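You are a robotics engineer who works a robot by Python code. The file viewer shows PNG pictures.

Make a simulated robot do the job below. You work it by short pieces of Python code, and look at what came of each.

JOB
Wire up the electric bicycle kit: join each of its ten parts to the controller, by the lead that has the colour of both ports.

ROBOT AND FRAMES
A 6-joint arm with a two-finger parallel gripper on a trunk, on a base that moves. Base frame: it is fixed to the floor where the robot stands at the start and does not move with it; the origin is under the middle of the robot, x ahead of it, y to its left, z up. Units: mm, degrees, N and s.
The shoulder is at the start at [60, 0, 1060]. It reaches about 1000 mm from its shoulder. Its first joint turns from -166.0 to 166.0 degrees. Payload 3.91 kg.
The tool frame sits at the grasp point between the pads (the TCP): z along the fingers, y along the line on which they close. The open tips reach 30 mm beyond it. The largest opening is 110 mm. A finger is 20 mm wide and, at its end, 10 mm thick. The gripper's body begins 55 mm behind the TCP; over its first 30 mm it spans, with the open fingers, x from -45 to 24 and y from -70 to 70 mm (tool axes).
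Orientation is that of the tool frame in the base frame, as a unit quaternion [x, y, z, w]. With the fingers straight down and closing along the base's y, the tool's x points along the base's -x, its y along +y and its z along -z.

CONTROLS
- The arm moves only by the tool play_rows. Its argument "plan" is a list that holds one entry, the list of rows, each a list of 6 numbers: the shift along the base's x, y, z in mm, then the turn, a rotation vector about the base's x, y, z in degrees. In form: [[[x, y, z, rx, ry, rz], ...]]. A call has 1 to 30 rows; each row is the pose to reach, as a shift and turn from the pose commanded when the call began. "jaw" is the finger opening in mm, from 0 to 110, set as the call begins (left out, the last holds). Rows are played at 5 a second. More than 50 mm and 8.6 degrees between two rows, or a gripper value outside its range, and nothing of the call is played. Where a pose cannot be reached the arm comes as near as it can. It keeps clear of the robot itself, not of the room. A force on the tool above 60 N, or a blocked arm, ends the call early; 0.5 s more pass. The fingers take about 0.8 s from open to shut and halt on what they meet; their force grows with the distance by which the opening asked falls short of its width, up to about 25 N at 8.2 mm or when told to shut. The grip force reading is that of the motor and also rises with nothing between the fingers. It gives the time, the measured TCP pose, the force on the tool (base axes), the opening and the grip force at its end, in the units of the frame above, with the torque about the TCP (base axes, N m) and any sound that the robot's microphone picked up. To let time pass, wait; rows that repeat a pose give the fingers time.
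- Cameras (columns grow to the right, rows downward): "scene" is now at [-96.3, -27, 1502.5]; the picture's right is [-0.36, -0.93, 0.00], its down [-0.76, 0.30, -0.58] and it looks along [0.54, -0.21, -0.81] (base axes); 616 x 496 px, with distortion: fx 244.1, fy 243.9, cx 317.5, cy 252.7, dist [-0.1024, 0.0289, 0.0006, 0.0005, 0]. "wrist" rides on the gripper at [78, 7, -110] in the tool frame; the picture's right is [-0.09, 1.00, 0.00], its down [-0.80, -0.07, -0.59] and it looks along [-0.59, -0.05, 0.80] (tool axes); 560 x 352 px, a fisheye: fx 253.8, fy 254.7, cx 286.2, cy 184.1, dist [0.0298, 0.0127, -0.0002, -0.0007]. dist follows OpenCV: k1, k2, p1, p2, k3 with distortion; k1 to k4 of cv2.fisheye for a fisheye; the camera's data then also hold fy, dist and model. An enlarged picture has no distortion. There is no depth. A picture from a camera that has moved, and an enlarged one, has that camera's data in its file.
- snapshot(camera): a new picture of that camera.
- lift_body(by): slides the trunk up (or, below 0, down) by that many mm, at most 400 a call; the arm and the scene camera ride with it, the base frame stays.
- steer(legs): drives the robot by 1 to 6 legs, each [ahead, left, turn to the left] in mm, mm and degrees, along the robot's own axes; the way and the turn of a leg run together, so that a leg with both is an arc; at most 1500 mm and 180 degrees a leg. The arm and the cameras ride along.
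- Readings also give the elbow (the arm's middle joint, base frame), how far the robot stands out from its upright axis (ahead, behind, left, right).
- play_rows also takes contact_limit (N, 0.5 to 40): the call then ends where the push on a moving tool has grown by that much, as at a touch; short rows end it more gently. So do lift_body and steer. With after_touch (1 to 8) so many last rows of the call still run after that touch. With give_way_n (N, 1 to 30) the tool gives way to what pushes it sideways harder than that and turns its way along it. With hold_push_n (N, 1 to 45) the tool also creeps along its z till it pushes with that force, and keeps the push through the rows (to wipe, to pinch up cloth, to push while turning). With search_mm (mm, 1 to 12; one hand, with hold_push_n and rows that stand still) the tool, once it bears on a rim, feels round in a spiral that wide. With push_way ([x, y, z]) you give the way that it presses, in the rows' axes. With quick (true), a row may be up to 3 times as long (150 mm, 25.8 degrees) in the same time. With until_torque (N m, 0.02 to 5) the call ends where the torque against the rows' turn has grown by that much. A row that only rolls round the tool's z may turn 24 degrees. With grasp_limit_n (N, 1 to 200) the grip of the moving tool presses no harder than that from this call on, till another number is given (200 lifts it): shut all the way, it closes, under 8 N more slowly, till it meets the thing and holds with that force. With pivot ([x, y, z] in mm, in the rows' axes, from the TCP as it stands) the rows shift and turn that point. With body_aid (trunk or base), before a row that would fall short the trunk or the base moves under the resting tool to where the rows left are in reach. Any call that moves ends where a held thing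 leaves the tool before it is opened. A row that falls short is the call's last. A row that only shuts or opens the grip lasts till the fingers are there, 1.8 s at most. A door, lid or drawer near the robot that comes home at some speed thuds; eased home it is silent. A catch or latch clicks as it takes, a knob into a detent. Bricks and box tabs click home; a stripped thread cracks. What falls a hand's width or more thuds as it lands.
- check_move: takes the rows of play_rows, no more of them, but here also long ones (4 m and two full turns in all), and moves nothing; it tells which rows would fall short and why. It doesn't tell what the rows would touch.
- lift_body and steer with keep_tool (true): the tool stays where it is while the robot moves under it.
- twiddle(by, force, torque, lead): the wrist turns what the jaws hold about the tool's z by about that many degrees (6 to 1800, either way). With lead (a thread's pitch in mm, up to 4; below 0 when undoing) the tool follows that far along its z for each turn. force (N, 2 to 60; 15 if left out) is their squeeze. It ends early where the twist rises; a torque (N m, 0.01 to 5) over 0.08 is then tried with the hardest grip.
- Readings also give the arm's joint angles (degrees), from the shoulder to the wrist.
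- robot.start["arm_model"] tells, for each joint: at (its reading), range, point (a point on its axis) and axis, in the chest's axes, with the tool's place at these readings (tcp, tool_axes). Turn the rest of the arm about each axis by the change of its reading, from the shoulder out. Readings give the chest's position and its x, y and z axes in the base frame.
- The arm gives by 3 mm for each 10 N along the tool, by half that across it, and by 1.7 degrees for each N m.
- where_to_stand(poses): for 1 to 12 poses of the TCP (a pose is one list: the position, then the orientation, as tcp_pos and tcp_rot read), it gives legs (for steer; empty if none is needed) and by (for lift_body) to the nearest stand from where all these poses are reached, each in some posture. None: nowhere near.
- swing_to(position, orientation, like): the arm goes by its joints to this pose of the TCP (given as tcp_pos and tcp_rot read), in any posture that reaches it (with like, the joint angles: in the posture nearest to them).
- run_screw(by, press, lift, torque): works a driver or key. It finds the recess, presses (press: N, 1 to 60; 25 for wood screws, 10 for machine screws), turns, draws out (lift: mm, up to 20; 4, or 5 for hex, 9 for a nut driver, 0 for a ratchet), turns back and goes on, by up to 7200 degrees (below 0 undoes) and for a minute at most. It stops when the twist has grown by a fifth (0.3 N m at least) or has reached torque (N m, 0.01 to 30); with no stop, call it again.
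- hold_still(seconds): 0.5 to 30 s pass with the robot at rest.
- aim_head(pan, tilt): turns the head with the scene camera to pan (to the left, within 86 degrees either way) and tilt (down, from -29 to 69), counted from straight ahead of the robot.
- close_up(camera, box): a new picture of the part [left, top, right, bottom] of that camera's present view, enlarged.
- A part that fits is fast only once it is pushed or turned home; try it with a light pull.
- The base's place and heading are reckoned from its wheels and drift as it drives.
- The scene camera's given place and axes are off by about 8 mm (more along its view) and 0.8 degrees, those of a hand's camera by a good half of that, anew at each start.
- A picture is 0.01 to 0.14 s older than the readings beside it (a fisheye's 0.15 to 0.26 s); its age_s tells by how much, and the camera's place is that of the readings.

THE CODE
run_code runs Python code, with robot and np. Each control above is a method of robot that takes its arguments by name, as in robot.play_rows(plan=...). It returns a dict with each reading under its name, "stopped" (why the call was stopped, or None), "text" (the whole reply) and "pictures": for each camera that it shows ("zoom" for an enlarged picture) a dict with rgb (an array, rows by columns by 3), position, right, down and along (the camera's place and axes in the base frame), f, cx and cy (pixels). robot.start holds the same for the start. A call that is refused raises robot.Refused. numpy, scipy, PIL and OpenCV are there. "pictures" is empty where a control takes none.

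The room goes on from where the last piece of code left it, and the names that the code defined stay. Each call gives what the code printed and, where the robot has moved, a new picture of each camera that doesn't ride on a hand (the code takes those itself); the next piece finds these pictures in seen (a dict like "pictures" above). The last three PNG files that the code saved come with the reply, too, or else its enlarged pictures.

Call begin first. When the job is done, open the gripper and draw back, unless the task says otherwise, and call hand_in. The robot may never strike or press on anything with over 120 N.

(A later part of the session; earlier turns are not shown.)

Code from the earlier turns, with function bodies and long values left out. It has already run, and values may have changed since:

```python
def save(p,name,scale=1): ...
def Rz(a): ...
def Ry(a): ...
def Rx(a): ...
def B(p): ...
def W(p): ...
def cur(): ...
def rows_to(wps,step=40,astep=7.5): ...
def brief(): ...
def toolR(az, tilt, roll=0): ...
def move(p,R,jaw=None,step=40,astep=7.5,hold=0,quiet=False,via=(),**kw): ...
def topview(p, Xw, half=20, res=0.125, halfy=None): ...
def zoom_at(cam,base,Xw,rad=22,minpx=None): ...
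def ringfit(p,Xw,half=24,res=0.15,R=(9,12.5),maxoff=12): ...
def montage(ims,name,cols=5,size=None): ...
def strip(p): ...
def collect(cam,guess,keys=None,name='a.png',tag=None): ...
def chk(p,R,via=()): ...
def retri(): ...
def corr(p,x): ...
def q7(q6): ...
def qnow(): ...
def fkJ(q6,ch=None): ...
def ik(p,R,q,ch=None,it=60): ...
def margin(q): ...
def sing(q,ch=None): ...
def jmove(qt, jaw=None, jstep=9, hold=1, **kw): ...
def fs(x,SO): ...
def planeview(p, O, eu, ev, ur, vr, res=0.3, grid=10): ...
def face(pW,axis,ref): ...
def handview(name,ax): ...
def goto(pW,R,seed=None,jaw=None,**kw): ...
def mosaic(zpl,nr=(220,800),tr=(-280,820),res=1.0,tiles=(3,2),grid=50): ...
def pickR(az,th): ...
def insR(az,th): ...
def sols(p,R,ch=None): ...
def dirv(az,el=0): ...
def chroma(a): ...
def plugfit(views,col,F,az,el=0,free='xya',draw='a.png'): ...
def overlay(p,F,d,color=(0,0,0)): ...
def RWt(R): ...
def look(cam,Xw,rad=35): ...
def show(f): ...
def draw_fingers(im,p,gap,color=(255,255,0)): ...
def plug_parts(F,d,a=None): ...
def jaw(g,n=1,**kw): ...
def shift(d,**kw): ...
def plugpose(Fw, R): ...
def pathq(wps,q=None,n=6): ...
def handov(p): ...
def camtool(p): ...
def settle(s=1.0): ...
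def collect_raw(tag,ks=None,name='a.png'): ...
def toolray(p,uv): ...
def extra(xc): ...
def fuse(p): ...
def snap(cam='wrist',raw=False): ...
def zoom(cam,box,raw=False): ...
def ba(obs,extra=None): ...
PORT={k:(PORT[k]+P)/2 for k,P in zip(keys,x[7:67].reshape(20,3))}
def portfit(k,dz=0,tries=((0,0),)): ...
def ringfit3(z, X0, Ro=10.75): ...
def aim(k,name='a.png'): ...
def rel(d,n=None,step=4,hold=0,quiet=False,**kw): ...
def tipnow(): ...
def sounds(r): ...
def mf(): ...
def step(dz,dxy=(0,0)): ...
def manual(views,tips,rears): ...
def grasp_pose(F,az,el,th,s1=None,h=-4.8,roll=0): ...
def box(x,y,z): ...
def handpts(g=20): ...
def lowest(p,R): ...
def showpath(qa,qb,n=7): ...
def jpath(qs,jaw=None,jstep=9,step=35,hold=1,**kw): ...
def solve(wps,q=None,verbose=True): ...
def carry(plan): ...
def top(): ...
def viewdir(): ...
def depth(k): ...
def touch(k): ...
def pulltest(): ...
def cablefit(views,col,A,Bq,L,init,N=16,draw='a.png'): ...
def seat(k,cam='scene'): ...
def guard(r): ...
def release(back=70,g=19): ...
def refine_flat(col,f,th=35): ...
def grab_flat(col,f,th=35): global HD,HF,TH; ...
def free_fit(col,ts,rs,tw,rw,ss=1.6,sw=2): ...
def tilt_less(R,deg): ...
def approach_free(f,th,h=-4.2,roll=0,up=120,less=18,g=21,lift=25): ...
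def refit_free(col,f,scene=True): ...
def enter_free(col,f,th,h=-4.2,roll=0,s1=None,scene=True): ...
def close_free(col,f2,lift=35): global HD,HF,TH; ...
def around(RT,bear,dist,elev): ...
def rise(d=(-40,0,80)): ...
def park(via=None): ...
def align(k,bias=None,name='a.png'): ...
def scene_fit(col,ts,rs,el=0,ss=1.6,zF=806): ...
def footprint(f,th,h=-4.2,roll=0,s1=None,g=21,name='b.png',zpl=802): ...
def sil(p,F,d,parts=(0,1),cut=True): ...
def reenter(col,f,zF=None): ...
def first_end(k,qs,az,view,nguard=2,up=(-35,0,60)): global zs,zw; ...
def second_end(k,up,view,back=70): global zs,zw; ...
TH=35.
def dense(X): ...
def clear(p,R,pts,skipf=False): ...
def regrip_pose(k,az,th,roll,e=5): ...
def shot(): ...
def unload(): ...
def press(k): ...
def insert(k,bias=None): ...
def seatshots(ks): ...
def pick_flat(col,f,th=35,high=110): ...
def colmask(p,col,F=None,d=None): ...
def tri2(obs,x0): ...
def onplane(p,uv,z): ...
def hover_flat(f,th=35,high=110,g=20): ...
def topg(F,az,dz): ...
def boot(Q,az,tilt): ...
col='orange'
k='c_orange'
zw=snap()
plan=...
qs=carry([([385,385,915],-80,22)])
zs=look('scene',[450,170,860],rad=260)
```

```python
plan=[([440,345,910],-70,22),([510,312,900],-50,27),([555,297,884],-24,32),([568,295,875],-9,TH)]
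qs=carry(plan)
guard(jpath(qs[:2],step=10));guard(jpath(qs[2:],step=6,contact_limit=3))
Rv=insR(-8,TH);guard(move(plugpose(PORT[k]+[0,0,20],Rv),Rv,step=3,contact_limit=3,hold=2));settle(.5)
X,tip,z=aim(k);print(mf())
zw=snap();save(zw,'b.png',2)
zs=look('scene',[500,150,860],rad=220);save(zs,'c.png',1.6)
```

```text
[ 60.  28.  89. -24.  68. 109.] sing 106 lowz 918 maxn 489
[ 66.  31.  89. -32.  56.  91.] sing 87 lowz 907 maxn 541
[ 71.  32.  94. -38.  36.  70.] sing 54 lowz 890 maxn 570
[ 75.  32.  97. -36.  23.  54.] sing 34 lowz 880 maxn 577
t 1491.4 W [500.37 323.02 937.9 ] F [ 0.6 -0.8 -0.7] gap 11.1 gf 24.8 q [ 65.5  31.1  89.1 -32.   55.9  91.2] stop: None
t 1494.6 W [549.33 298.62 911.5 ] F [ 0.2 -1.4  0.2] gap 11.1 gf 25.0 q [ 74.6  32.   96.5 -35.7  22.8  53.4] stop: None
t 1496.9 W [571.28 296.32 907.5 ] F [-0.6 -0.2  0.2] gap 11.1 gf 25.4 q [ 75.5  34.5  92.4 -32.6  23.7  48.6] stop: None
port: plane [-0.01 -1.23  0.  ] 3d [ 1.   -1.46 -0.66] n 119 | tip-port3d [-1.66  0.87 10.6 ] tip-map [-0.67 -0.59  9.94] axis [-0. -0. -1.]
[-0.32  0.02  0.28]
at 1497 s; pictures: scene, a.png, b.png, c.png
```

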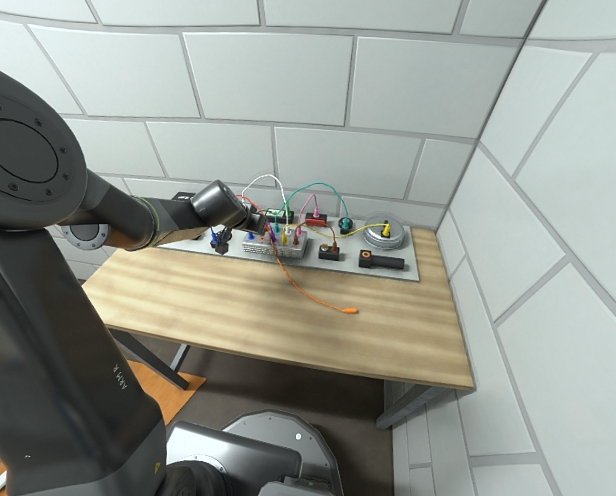

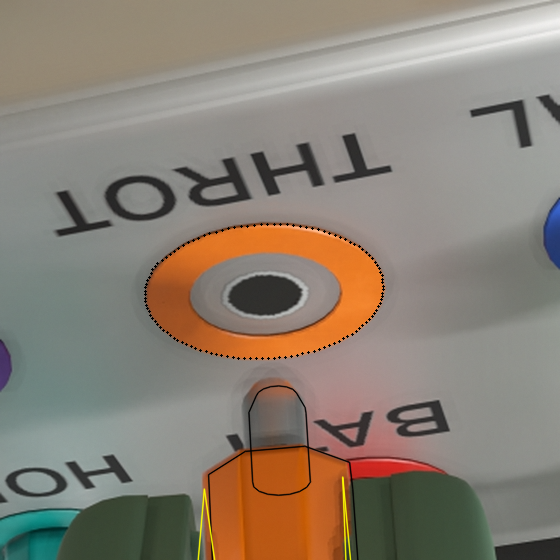

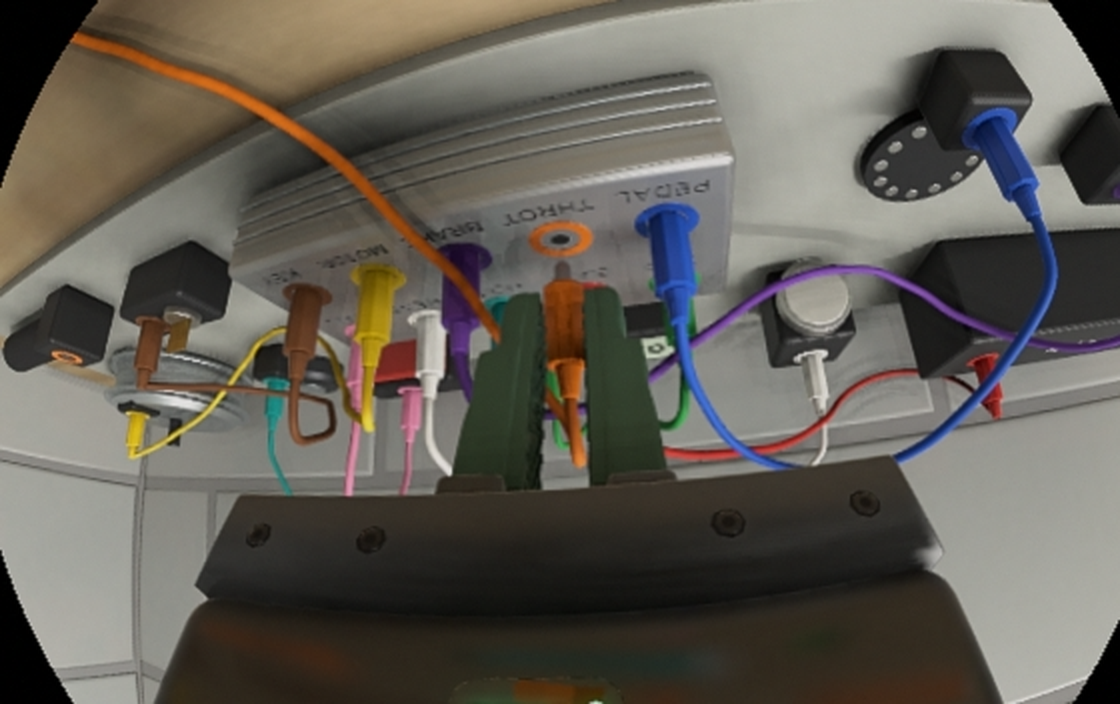

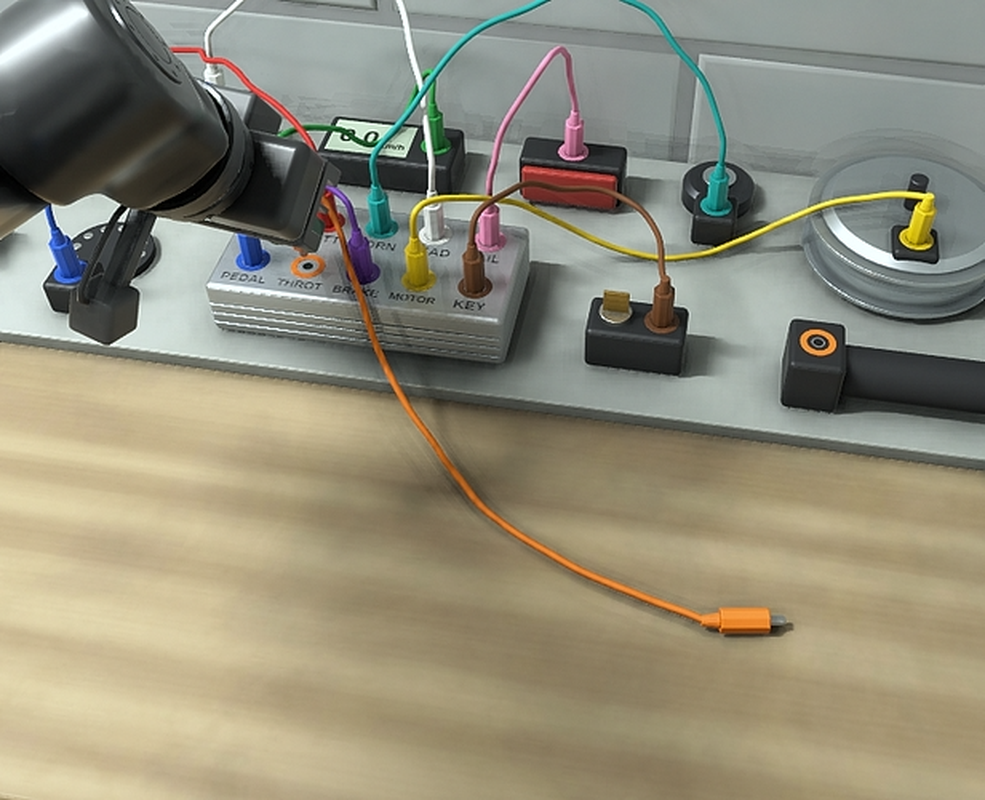

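```python
guard(move(plugpose([565,295,880],Rv),Rv,step=3,contact_limit=3))
plan=[([555,300,930],-25,28),([560,295,1010],-40,22),([585,275,1020],-45,25)]
qs=carry(plan)
guard(jpath(qs,step=6,contact_limit=3));settle(.5)
zw=snap();save(zw,'b.png',2)
zs=look('scene',[520,150,900],rad=240);save(zs,'c.png',1.6)
```

```text
t 1499.6 W [545.79 296.71 915.5 ] F [-0.5 -0.2 -0.5] gap 11.1 gf 25.4 q [ 74.7  31.2  96.6 -34.6  23.2  51.2] stop: None
[ 71.  29.  86. -26.  47.  58.] sing 35 lowz 885 maxn 577
[ 72.  30.  68. -20.  71.  63.] sing 74 lowz 937 maxn 588
[ 73.  32.  64. -23.  72.  66.] sing 96 lowz 1018 maxn 614
t 1506.4 W [ 567.31  292.75 1054.8 ] F [0.8 0.3 1.1] gap 11.1 gf 25.4 q [ 72.5  31.4  65.8 -21.8  71.1  65.1] stop: None
t 1507.3 W [ 574.89  284.75 1057.7 ] F [0.9 0.4 0.2] gap 11.1 gf 24.7 q [ 72.9  32.6  64.1 -23.2  72.1  66.6] stop: None
at 1508 s; pictures: scene, b.png, c.png
```

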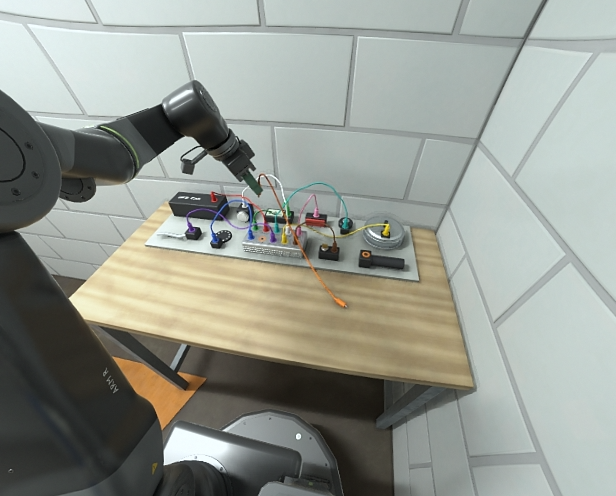

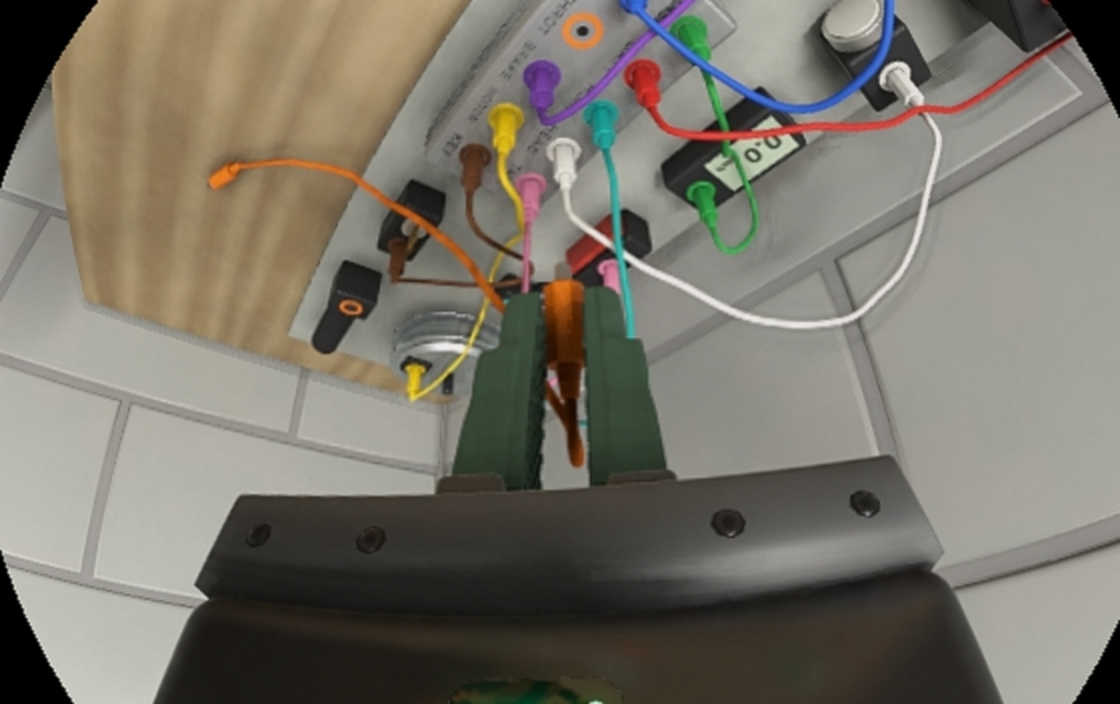

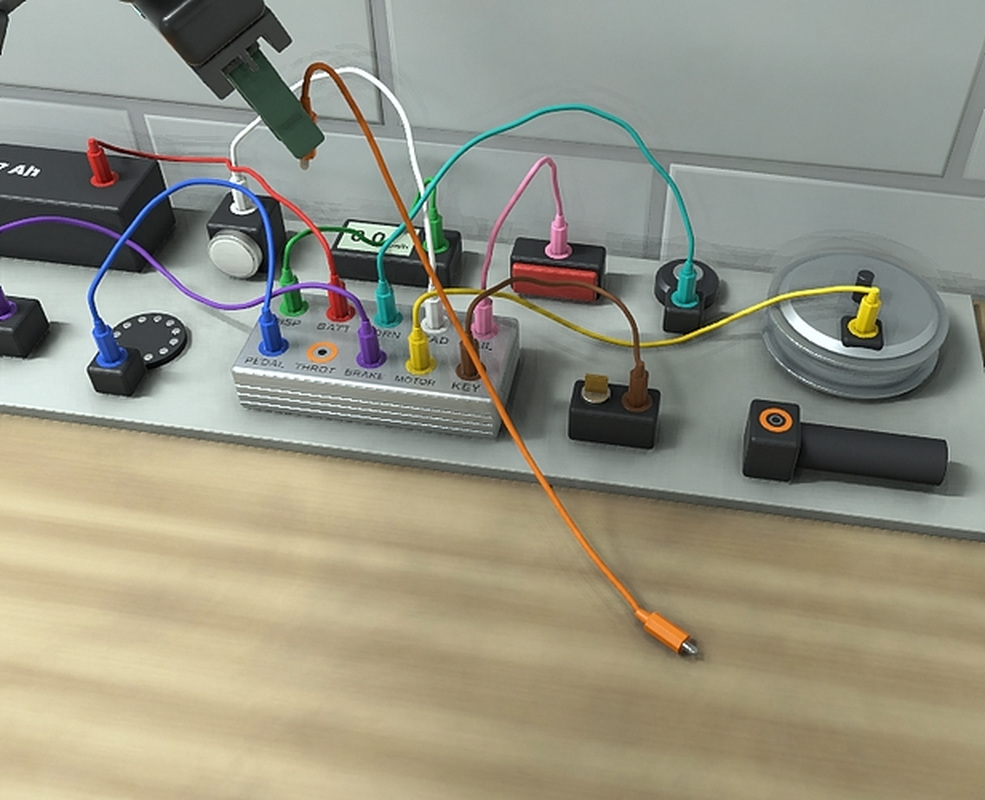

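```python
plan=[([575,288,955],-22,30),([572,294,900],-12,TH),([574,294,875],-10,TH)]
qs=carry(plan)
guard(jpath(qs,step=6,contact_limit=3))
Rv=insR(-10,TH);guard(move(plugpose(PORT[k]+[0,0,20],Rv),Rv,step=3,contact_limit=3,hold=2));settle(.5)
X,tip,z=aim(k);print(mf())
zw=snap();save(zw,'b.png',2)
zs=look('scene',[540,220,870],rad=130);save(zs,'c.png',1.6)
```

```text
[ 73.  29.  82. -25.  47.  52.] sing 74 lowz 961 maxn 615
[ 74.  30.  94. -34.  28.  54.] sing 43 lowz 905 maxn 590
[ 75.  33.  96. -37.  24.  55.] sing 35 lowz 880 maxn 584
t 1514.4 W [554.24 298.48 911.1 ] F [0.3 0.7 0.5] gap 11.1 gf 25.3 q [ 74.5  32.4  95.9 -37.4  23.5  55.8] stop: None
t 1516.4 W [571.9  296.86 908.2 ] F [ 0.2 -0.3  0. ] gap 11.1 gf 25.0 q [ 75.2  34.5  92.5 -34.6  24.   52. ] stop: None
port: plane [ 0.75 -0.21  0.  ] 3d [ 0.41 -0.16  0.17] n 120 | tip-port3d [-1.62  1.66 12.15] tip-map [-1.2   1.5  12.33] axis [-0.01 -0.   -1.  ]
[-0.02  0.15  0.35]
at 1517 s; pictures: scene, a.png, b.png, c.png
```

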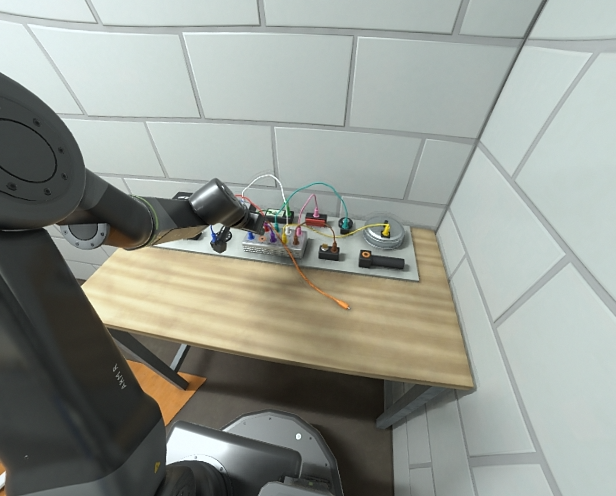

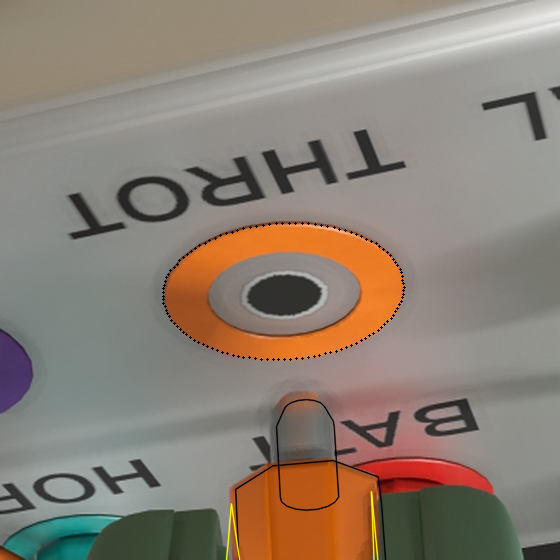

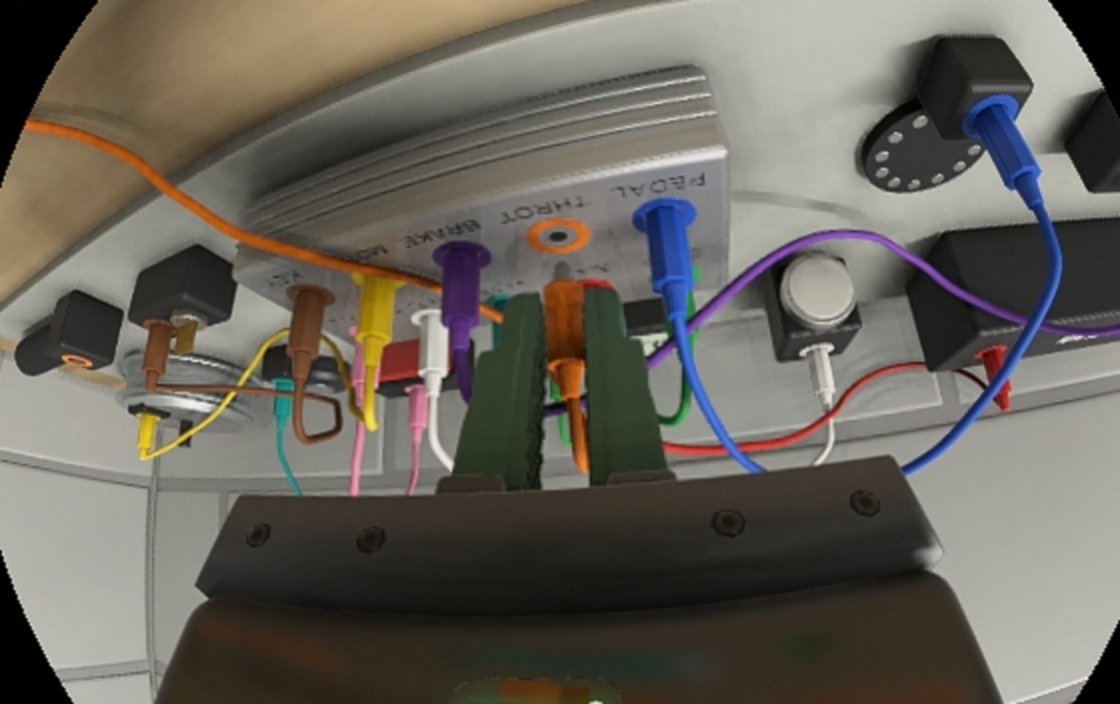

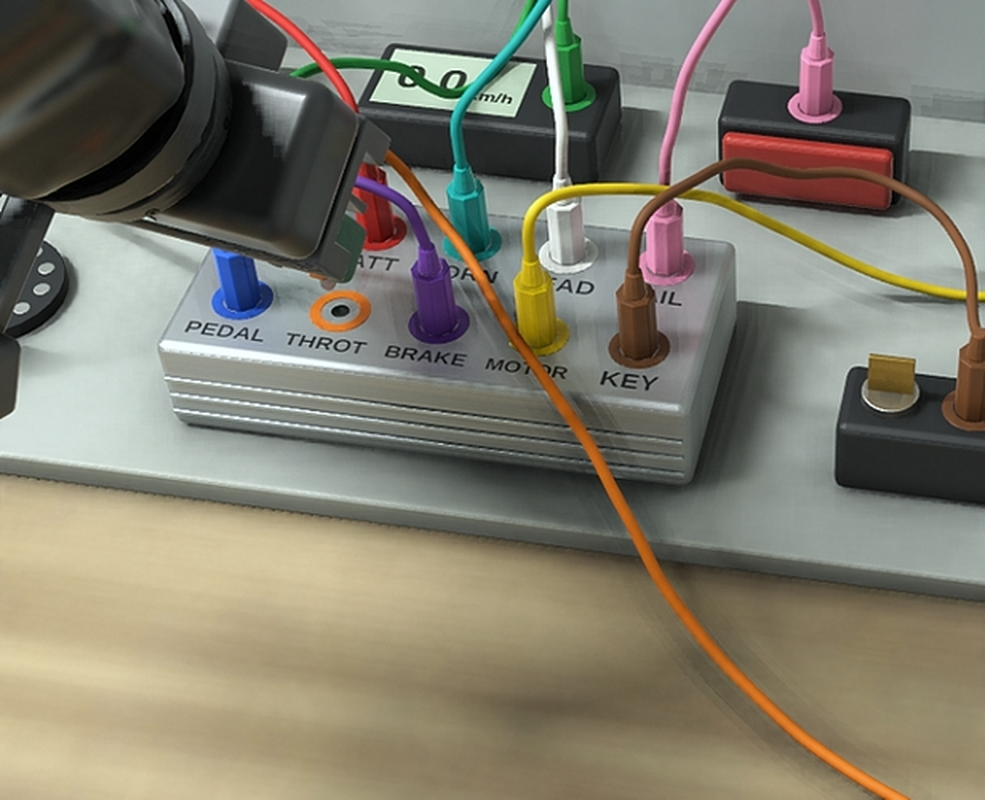

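```python
ok=insert(k)
if ok:
    release(70,g=18);rise((-35,0,60));settle(.5)
zw=snap();save(zw,'b.png',2)
zs=look('scene',[500,130,850],rad=210);save(zs,'c.png',1.6)
print(ok)
```

```text
port: plane [ 0.75 -0.21  0.  ] 3d [ 0.42 -0.16  0.17] n 120 | tip-port3d [-1.69  1.26 12.16] tip-map [-1.27  1.1  12.33] axis [-0.01 -0.   -1.  ]
port: plane [-0.46 -1.07  0.  ] 3d [-0.12 -1.14 -0.21] n 108 | tip-port3d [-0.6   0.33  3.25] tip-map [-0.72 -0.82  3.05] axis [-0.01 -0.   -1.  ]
touch: tip [ 0.66 -0.68 -4.2 ] F [ 0.61  1.18 -0.96] stopped []
  dz -4 tip [ 0.11 -0.68 -3.87] F [-0.82  1.13  7.39] []
  dz -1.8 tip [ 0.54 -0.62 -4.67] F [-1.7   0.55  9.23] []
  dz -1.8 tip [-0.2  -1.49 -5.3 ] F [-1.8  -0.2  10.97] []
  dz -1.8 tip [ 0.27 -1.04 -7.04] F [0.49 0.95 8.6 ] []
  dz -1.8 tip [ 0.14 -1.11 -8.61] F [1.34 1.33 8.97] ['heard: snap']
  dz -1.8 tip [-0.89 -1.19 -9.28] F [ 0.84  0.84 12.9 ] []
  dz -1.8 tip [-0.79 -1.14 -9.25] F [-1.45  0.61 17.34] []
  dz 6.0 tip [-0.85 -1.13 -9.23] F [-1.34  0.98  4.27] []
  dz 1.0 tip [-0.82 -1.21 -9.21] F [2.47 1.86 2.3 ] []
final tip [-0.11 -1.27 -9.58] ok True
t 1533.2 W [571.41 295.12 885.6 ] F [0.8 1.1 0.1] gap 18.4 gf 0.0 q [ 75.7  36.5  93.9 -38.   21.3  55.4] stop: None
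t 1536.5 W [531.58 303.61 943.1 ] F [-0.5  0.1 -0.2] gap 18.4 gf 0.0 q [ 73.1  27.5  96.2 -31.7  28.1  50.2] stop: None
t 1539.7 W [ 497.58  304.22 1003.3 ] F [ 0.   0.5 -0.4] gap 18.4 gf 0.0 q [ 71.3  19.1  96.  -26.4  36.4  45. ] stop: None
True
at 1540 s; pictures: scene, a.png, b.png, c.png
```

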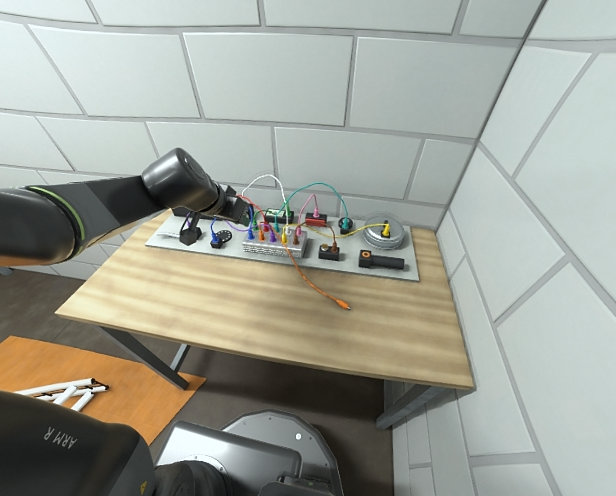

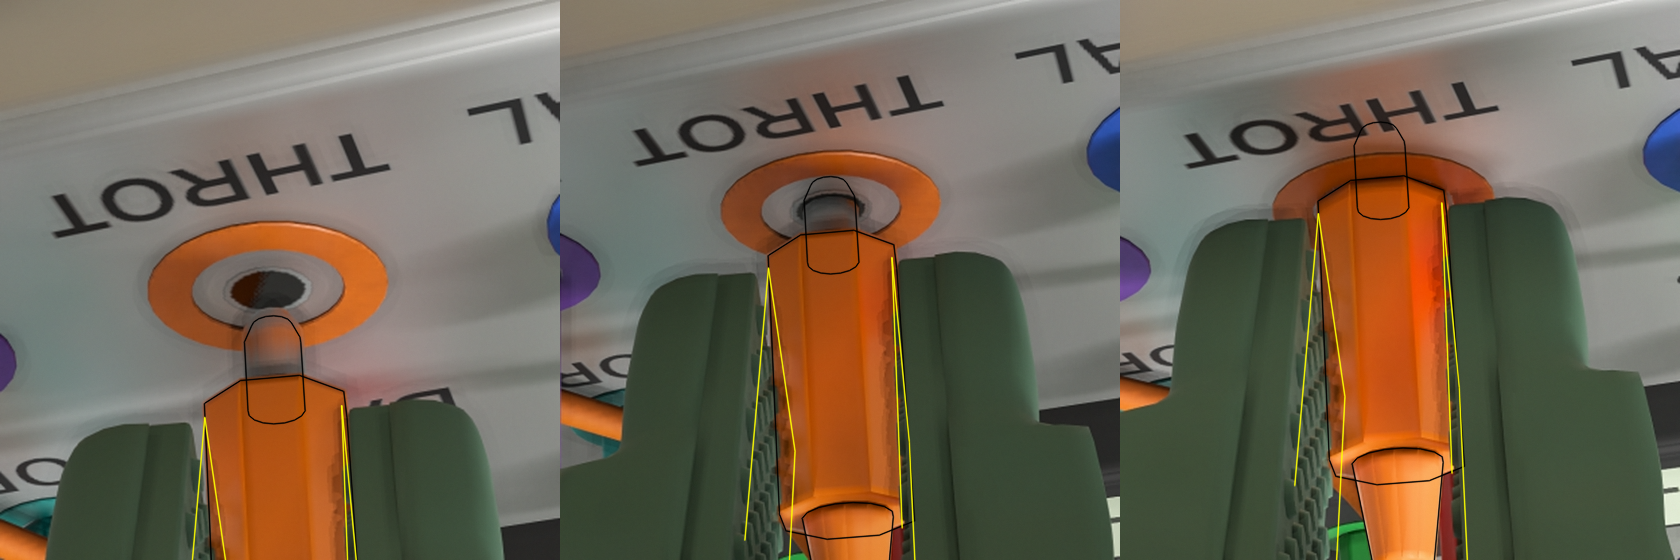

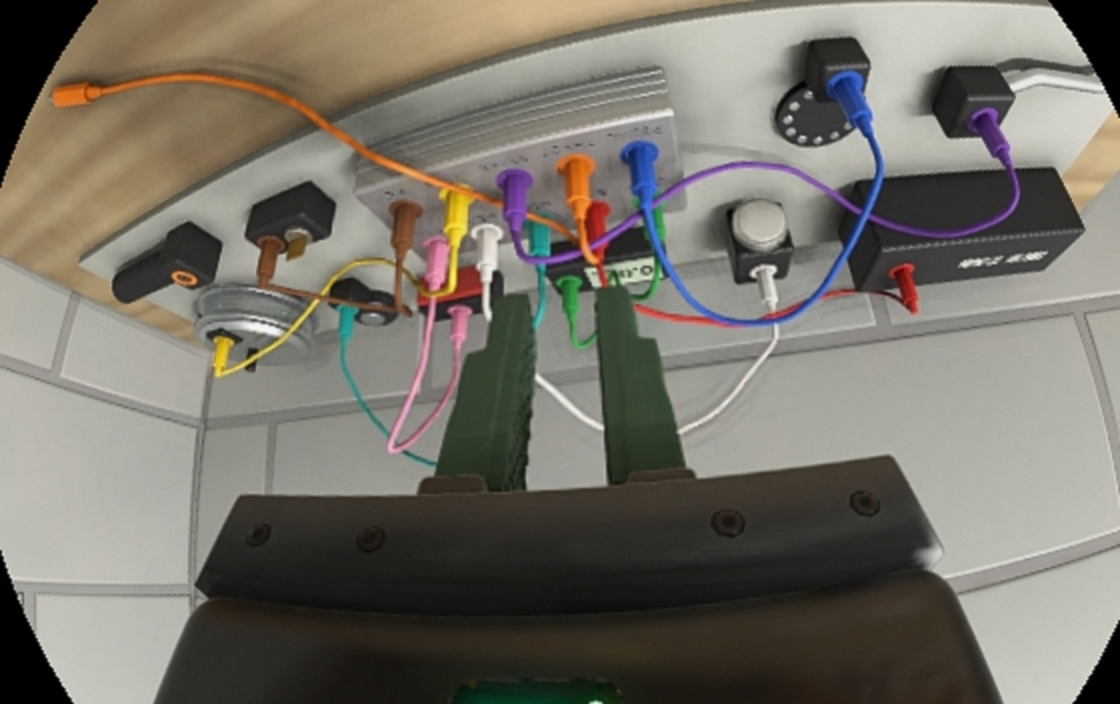

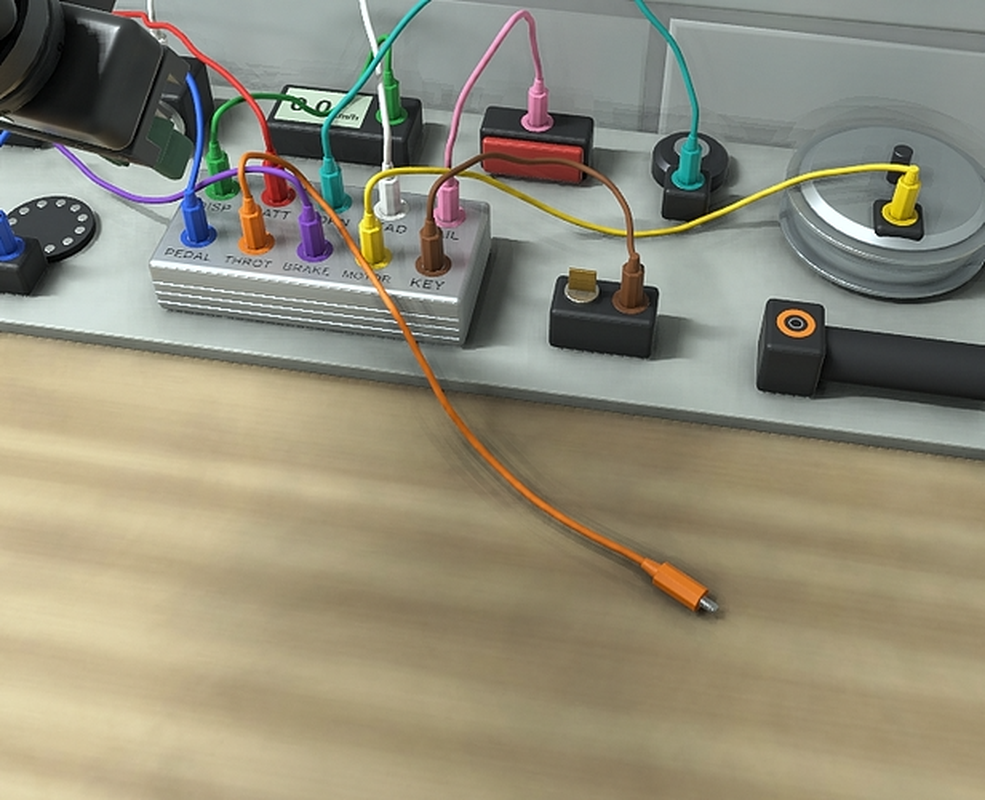

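```python
f=scene_fit(col,(718,610),(660,574),el=0)
Bq=f['F']-dirv(f['az'])*37
XO=cablefit([zw,zs],col,PORT['c_orange']+[0,0,37],Bq,423,[[603,294,912],[606,265,885],[585,235,865],[540,185,830],[480,120,806]],N=24,draw='b.png');print(XO.round(0).tolist())
p,R=grasp_pose(f['F'],f['az'],0,38,h=-5.2)
P=W(B(p)+handpts()@R.T);print(P[P[:,0]>510].round(0).tolist());print(((B(XO)-B(p))@R)[-12:].round(0).tolist())
q=solve([(p,R)])[0];print([W(x).round(0) for x in fkJ(q)[3][-3:]])
```

```text
[424.07   7.65 806.  ] -116.77101963088337 34.93535230271529
{'F': array([423.79,   7.97, 806.  ]), 'az': -118.4, 'el': 0.0, 'score': 0.94}
[[591.0, 294.0, 889.0], [605.0, 297.0, 902.0], [621.0, 294.0, 896.0], [631.0, 287.0, 883.0], [632.0, 276.0, 869.0], [627.0, 264.0, 858.0], [616.0, 251.0, 855.0], [603.0, 238.0, 853.0], [590.0, 228.0, 852.0], [576.0, 218.0, 853.0], [563.0, 208.0, 855.0], [549.0, 200.0, 857.0], [536.0, 190.0, 853.0], [526.0, 180.0, 845.0], [518.0, 170.0, 835.0], [511.0, 159.0, 824.0], [503.0, 147.0, 817.0], [494.0, 135.0, 812.0], [486.0, 121.0, 807.0], [481.0, 107.0, 800.0], [476.0, 93.0, 794.0], [470.0, 77.0, 790.0], [462.0, 63.0, 791.0], [452.0, 50.0, 798.0], [441.0, 41.0, 806.0]]
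[[517.0, 62.0, 843.0], [535.0, 96.0, 872.0], [521.0, 71.0, 909.0], [511.0, 117.0, 851.0]]
[[-88.0, -8.0, -141.0], [-88.0, -6.0, -125.0], [-88.0, -5.0, -109.0], [-85.0, -4.0, -93.0], [-80.0, -1.0, -78.0], [-75.0, -1.0, -62.0], [-71.0, -3.0, -46.0], [-66.0, -6.0, -30.0], [-59.0, -8.0, -15.0], [-48.0, -8.0, -3.0], [-33.0, -5.0, 5.0], [-18.0, 0.0, 11.0]]
[ 92.  52.  87. -47.  76. -38.] sing 56 lowz 801 maxn 540
[array([ 322.,  234., 1106.]), array([517., 180., 953.]), array([491., 132., 910.])]
at 1540 s; pictures: a.png, b.png
```

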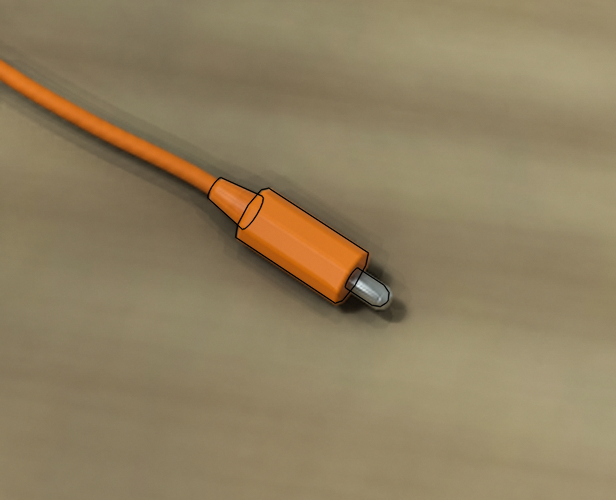

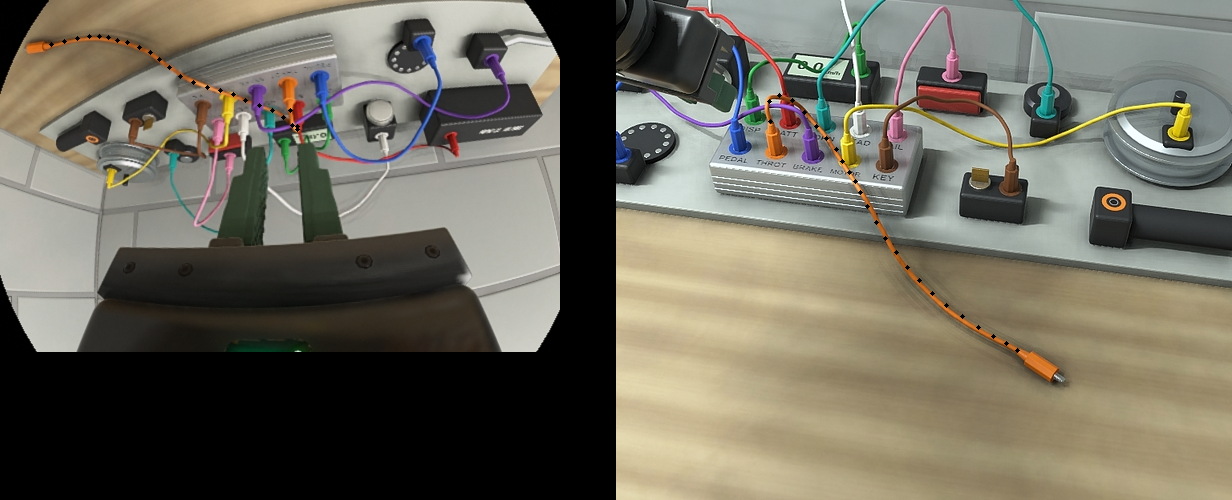

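```python
approach_free(f,38,h=-5.2,less=15,g=21,up=125)
f=refit_free(col,f)
f['F'][2]=806;f['el']=0
grab_flat(col,f,38)
zs=look('scene',[520,130,860],rad=210);save(zs,'c.png',1.6)
```

```text
[ 71.  17.  93. -24.  41.  43.] sing 56 lowz 972 maxn 528
[ 92.  36.  77. -33.  85. -56.] sing 63 lowz 942 maxn 541
[ 90.  47.  83. -42.  81. -43.] sing 113 lowz 851 maxn 547
[ 89.  51.  84. -45.  80. -39.] sing 113 lowz 822 maxn 548
t 1544.3 W [450.41  61.11 974.  ] F [-0.4 -0.2  0.1] gap 21.2 gf 0.0 q [ 92.2  36.1  77.6 -32.8  84.6 -55.9] stop: None
t 1549.8 W [451.86  62.66 847.4 ] F [-0.4 -0.2  0.3] gap 21.2 gf 0.0 q [ 89.4  50.9  83.7 -44.4  80.6 -39.4] stop: None
{'F': array([424.29,   7.61, 805.45]), 'az': -118.93, 'el': 2.1, 'score': 0.93}
{'F': array([423.76,   6.19, 806.  ]), 'az': -118.39, 'el': 0.0, 'score': 0.98}
corr [ -0.58  -1.07 -15.47]
corner z 800.641549604231 True
{'F': array([423.79,   6.9 , 806.64]), 'az': -118.48, 'el': 0.0, 'score': 0.99}
in hand [ 5.12 -1.1  39.74] [ 0.61 -0.    0.79]
t 1557.4 W [439.77  37.55 827.1 ] F [-0.6 -0.5  0.3] gap 11.3 gf 25.8 q [ 92.2  52.2  86.3 -47.   76.7 -37.7] stop: None
t 1558.8 W [442.19  40.49 860.4 ] F [ 0.1 -0.1  0.5] gap 11.3 gf 25.0 q [ 91.7  49.   85.3 -46.1  79.8 -40.6] stop: None
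slip [ 0.34 -0.41]
finger end above the face 5.065796507096493 TH 37.71115712232426
at 1559 s; pictures: scene, a.png, c.png
```

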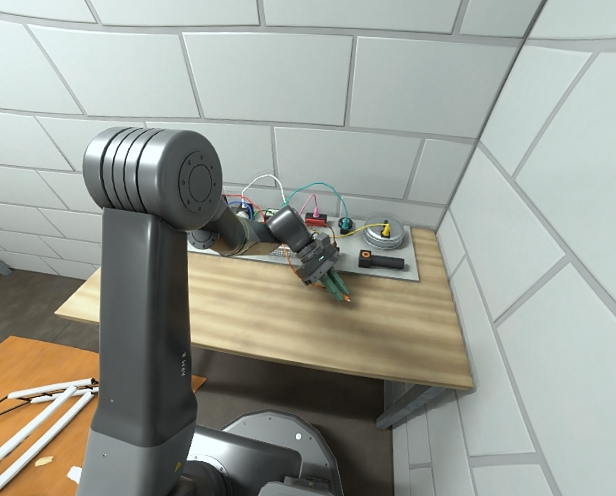

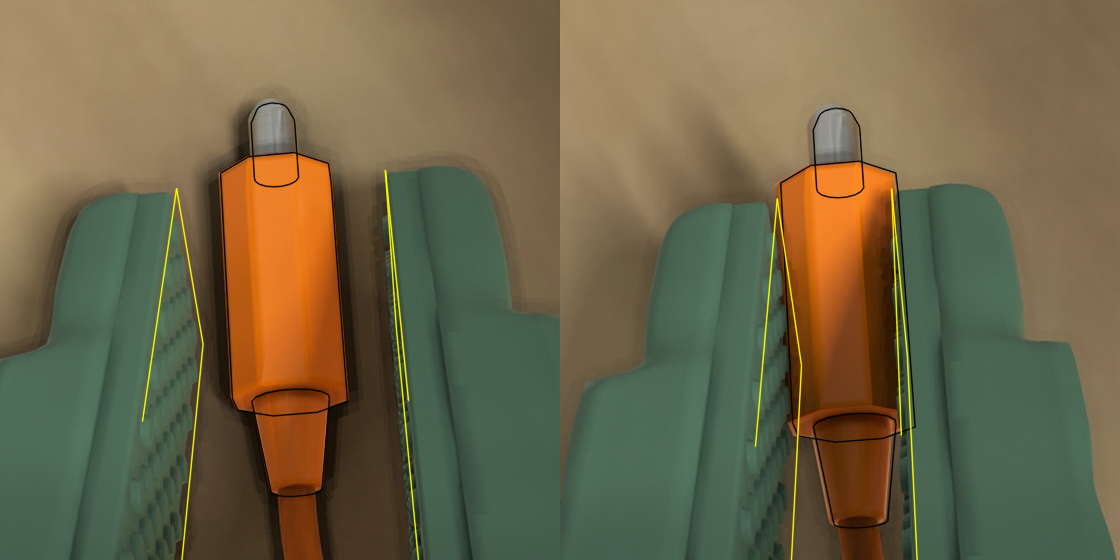

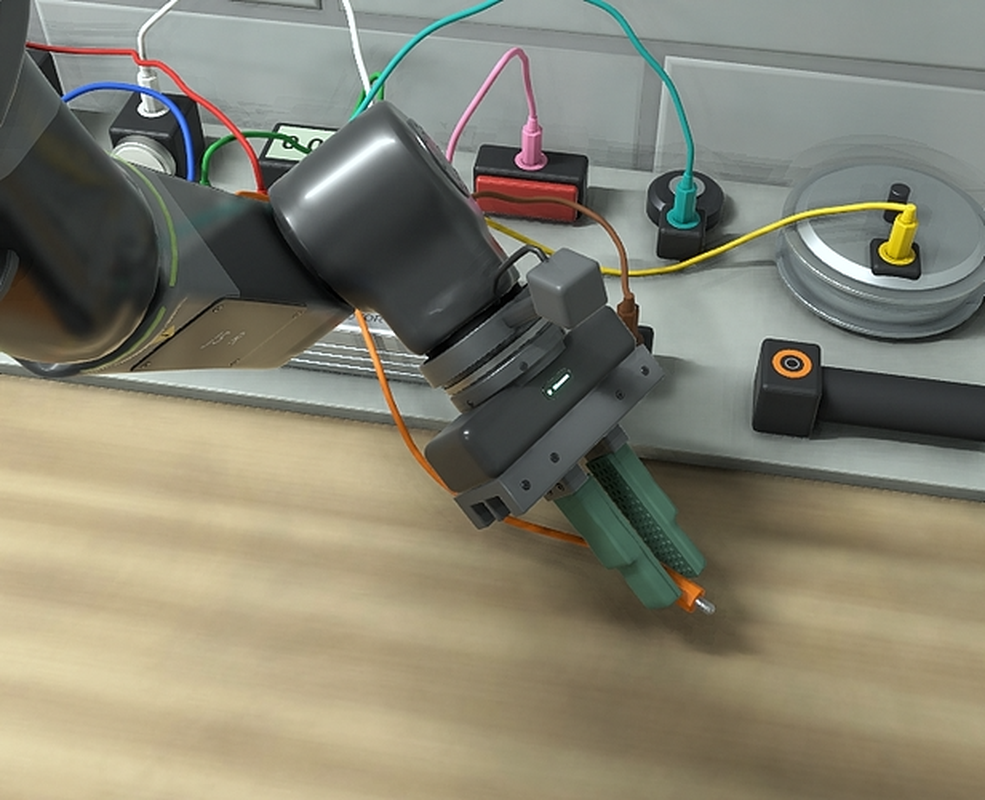

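```python
k='p_orange';RT=PORT['c_orange']+[0,0,37]
plan=[boot(RT+dirv(-121,8)*318,58,-25),boot(RT+dirv(-116,26)*340,52,8),boot(RT+dirv(-105,21)*348,46,28),boot(RT+dirv(-99,7)*336,45,TH)]
for P,a,t in plan: print(np.round(P),a,t)
qs=carry(plan)
for q in qs:
    p,R,J,pts=fkJ(q);print([W(x).round(0) for x in pts[-3:]])
guard(jpath(qs[:3],step=8,contact_limit=3));settle(.5)
zw=snap();save(zw,'a.png',2)
guard(jpath(qs[3:],step=8,contact_limit=3));settle(.5)
zw=snap();save(zw,'b.png',2)
```

```text
[411.  -4. 916.] 58 -25
[ 446.    5. 1006.] 52 8
[503. -25. 977.] 46 28
[539. -36. 893.] 45 37.71115712232426
[101.  34.  81. -24.  76. -62.] sing 111 lowz 835 maxn 537
[113.  29.  63.   8.  86. -76.] sing 111 lowz 919 maxn 505
[122.  36.  57.  28.  82. -81.] sing 109 lowz 984 maxn 529
[125.  45.  58.  39.  74. -91.] sing 109 lowz 898 maxn 558
[array([ 252.,  193., 1213.]), array([ 469.,   88., 1136.]), array([ 453.,   63., 1073.])]
[array([ 230.,  139., 1268.]), array([ 428.,  -18., 1249.]), array([ 434.,  -10., 1180.])]
[array([ 252.,   75., 1241.]), array([ 426., -104., 1196.]), array([ 449.,  -80., 1134.])]
[array([ 278.,   35., 1185.]), array([ 436., -139., 1090.]), array([ 466., -108., 1035.])]
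t 1567.6 W [ 445.68    3.62 1047.3 ] F [ 0.8 -0.2 -0.5] gap 11.3 gf 25.3 q [112.8  29.   62.9   7.6  86.  -75.7] stop: None
t 1570.8 W [ 492.14  -35.5  1014.7 ] F [ 0.  -0.5  0.2] gap 11.3 gf 25.0 q [121.7  36.2  57.1  27.7  81.2 -81.2] stop: None
t 1575.6 W [523.72 -49.68 927.  ] F [-0.4  0.2 -0.6] gap 11.3 gf 25.4 q [124.7  45.3  57.6  39.   74.2 -90.9] stop: None
at 1576 s; pictures: scene, a.png, b.png
```

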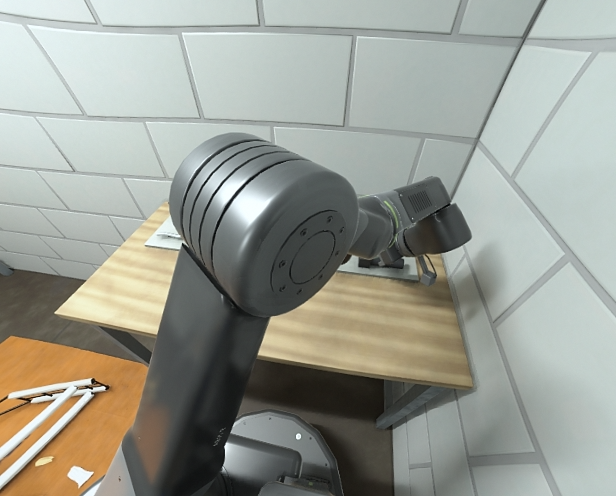

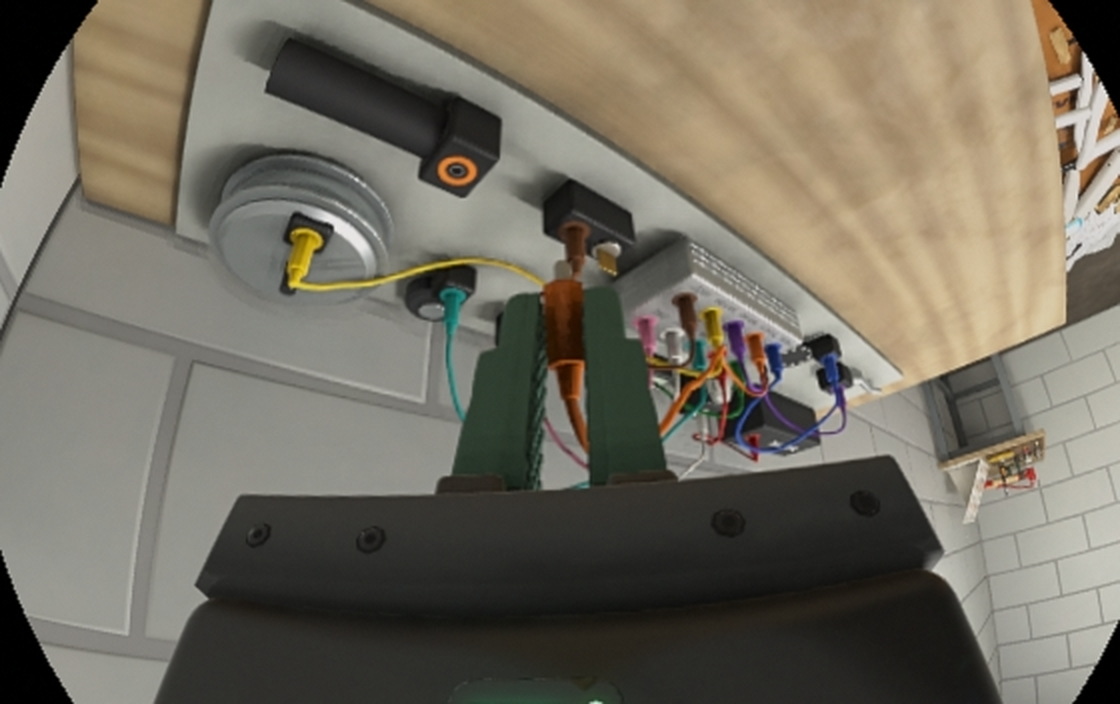

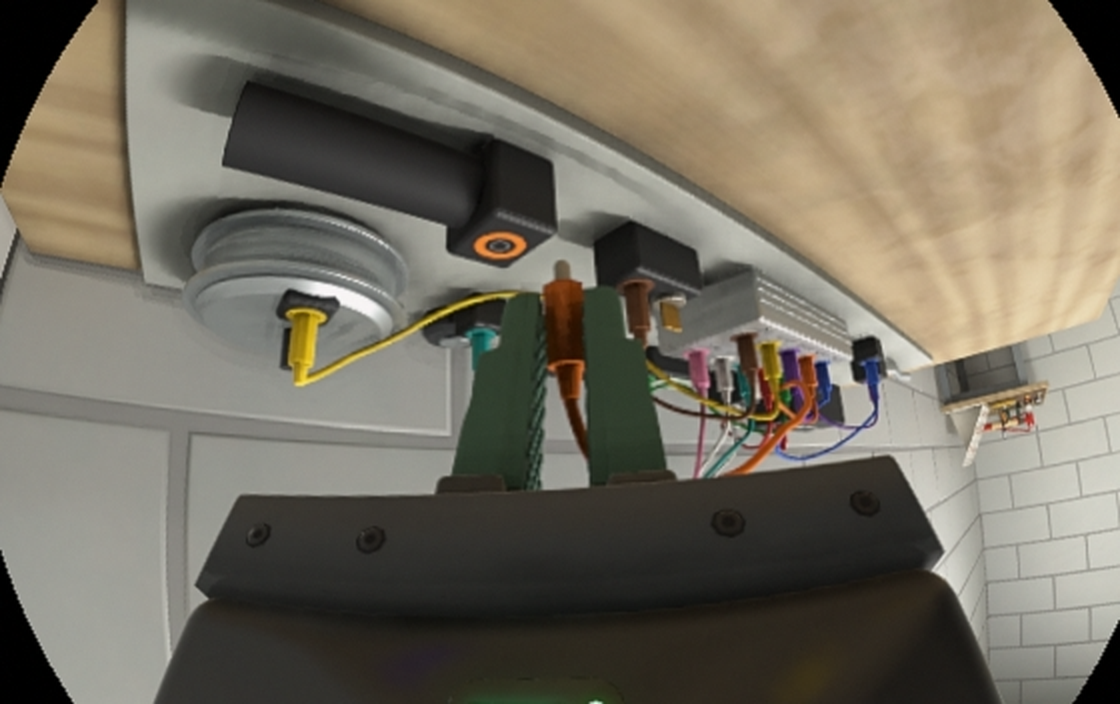

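```python
Rv=insR(45,TH)
guard(move(plugpose(PORT[k]+[-8,-2,30],Rv),Rv,step=4,contact_limit=3))
guard(move(plugpose(PORT[k]+[0,0,22],Rv),Rv,step=4,contact_limit=3,hold=2));settle(.5)
X,tip,z=aim(k);print(mf())
zw=snap();save(zw,'b.png',2)
```

```text
t 1578.8 W [561.5  -43.66 917.  ] F [-0.2  0.2 -0.4] gap 11.3 gf 25.3 q [122.1  49.   52.4  38.6  73.6 -87.4] stop: None
t 1580.2 W [570.84 -41.66 907.9 ] F [-0.1  0.  -0.5] gap 11.3 gf 24.9 q [121.6  50.3  51.5  38.7  73.  -87.2] stop: None
port: plane [-0.27 -1.01  0.  ] 3d [ 0.64 -0.22 -0.72] n 120 | tip-port3d [-0.8  -0.44 12.95] tip-map [-0.17 -0.66 12.23] axis [-0.  0. -1.]
[ 0.16  0.04 -0.12]
at 1581 s; pictures: scene, a.png, b.png
```

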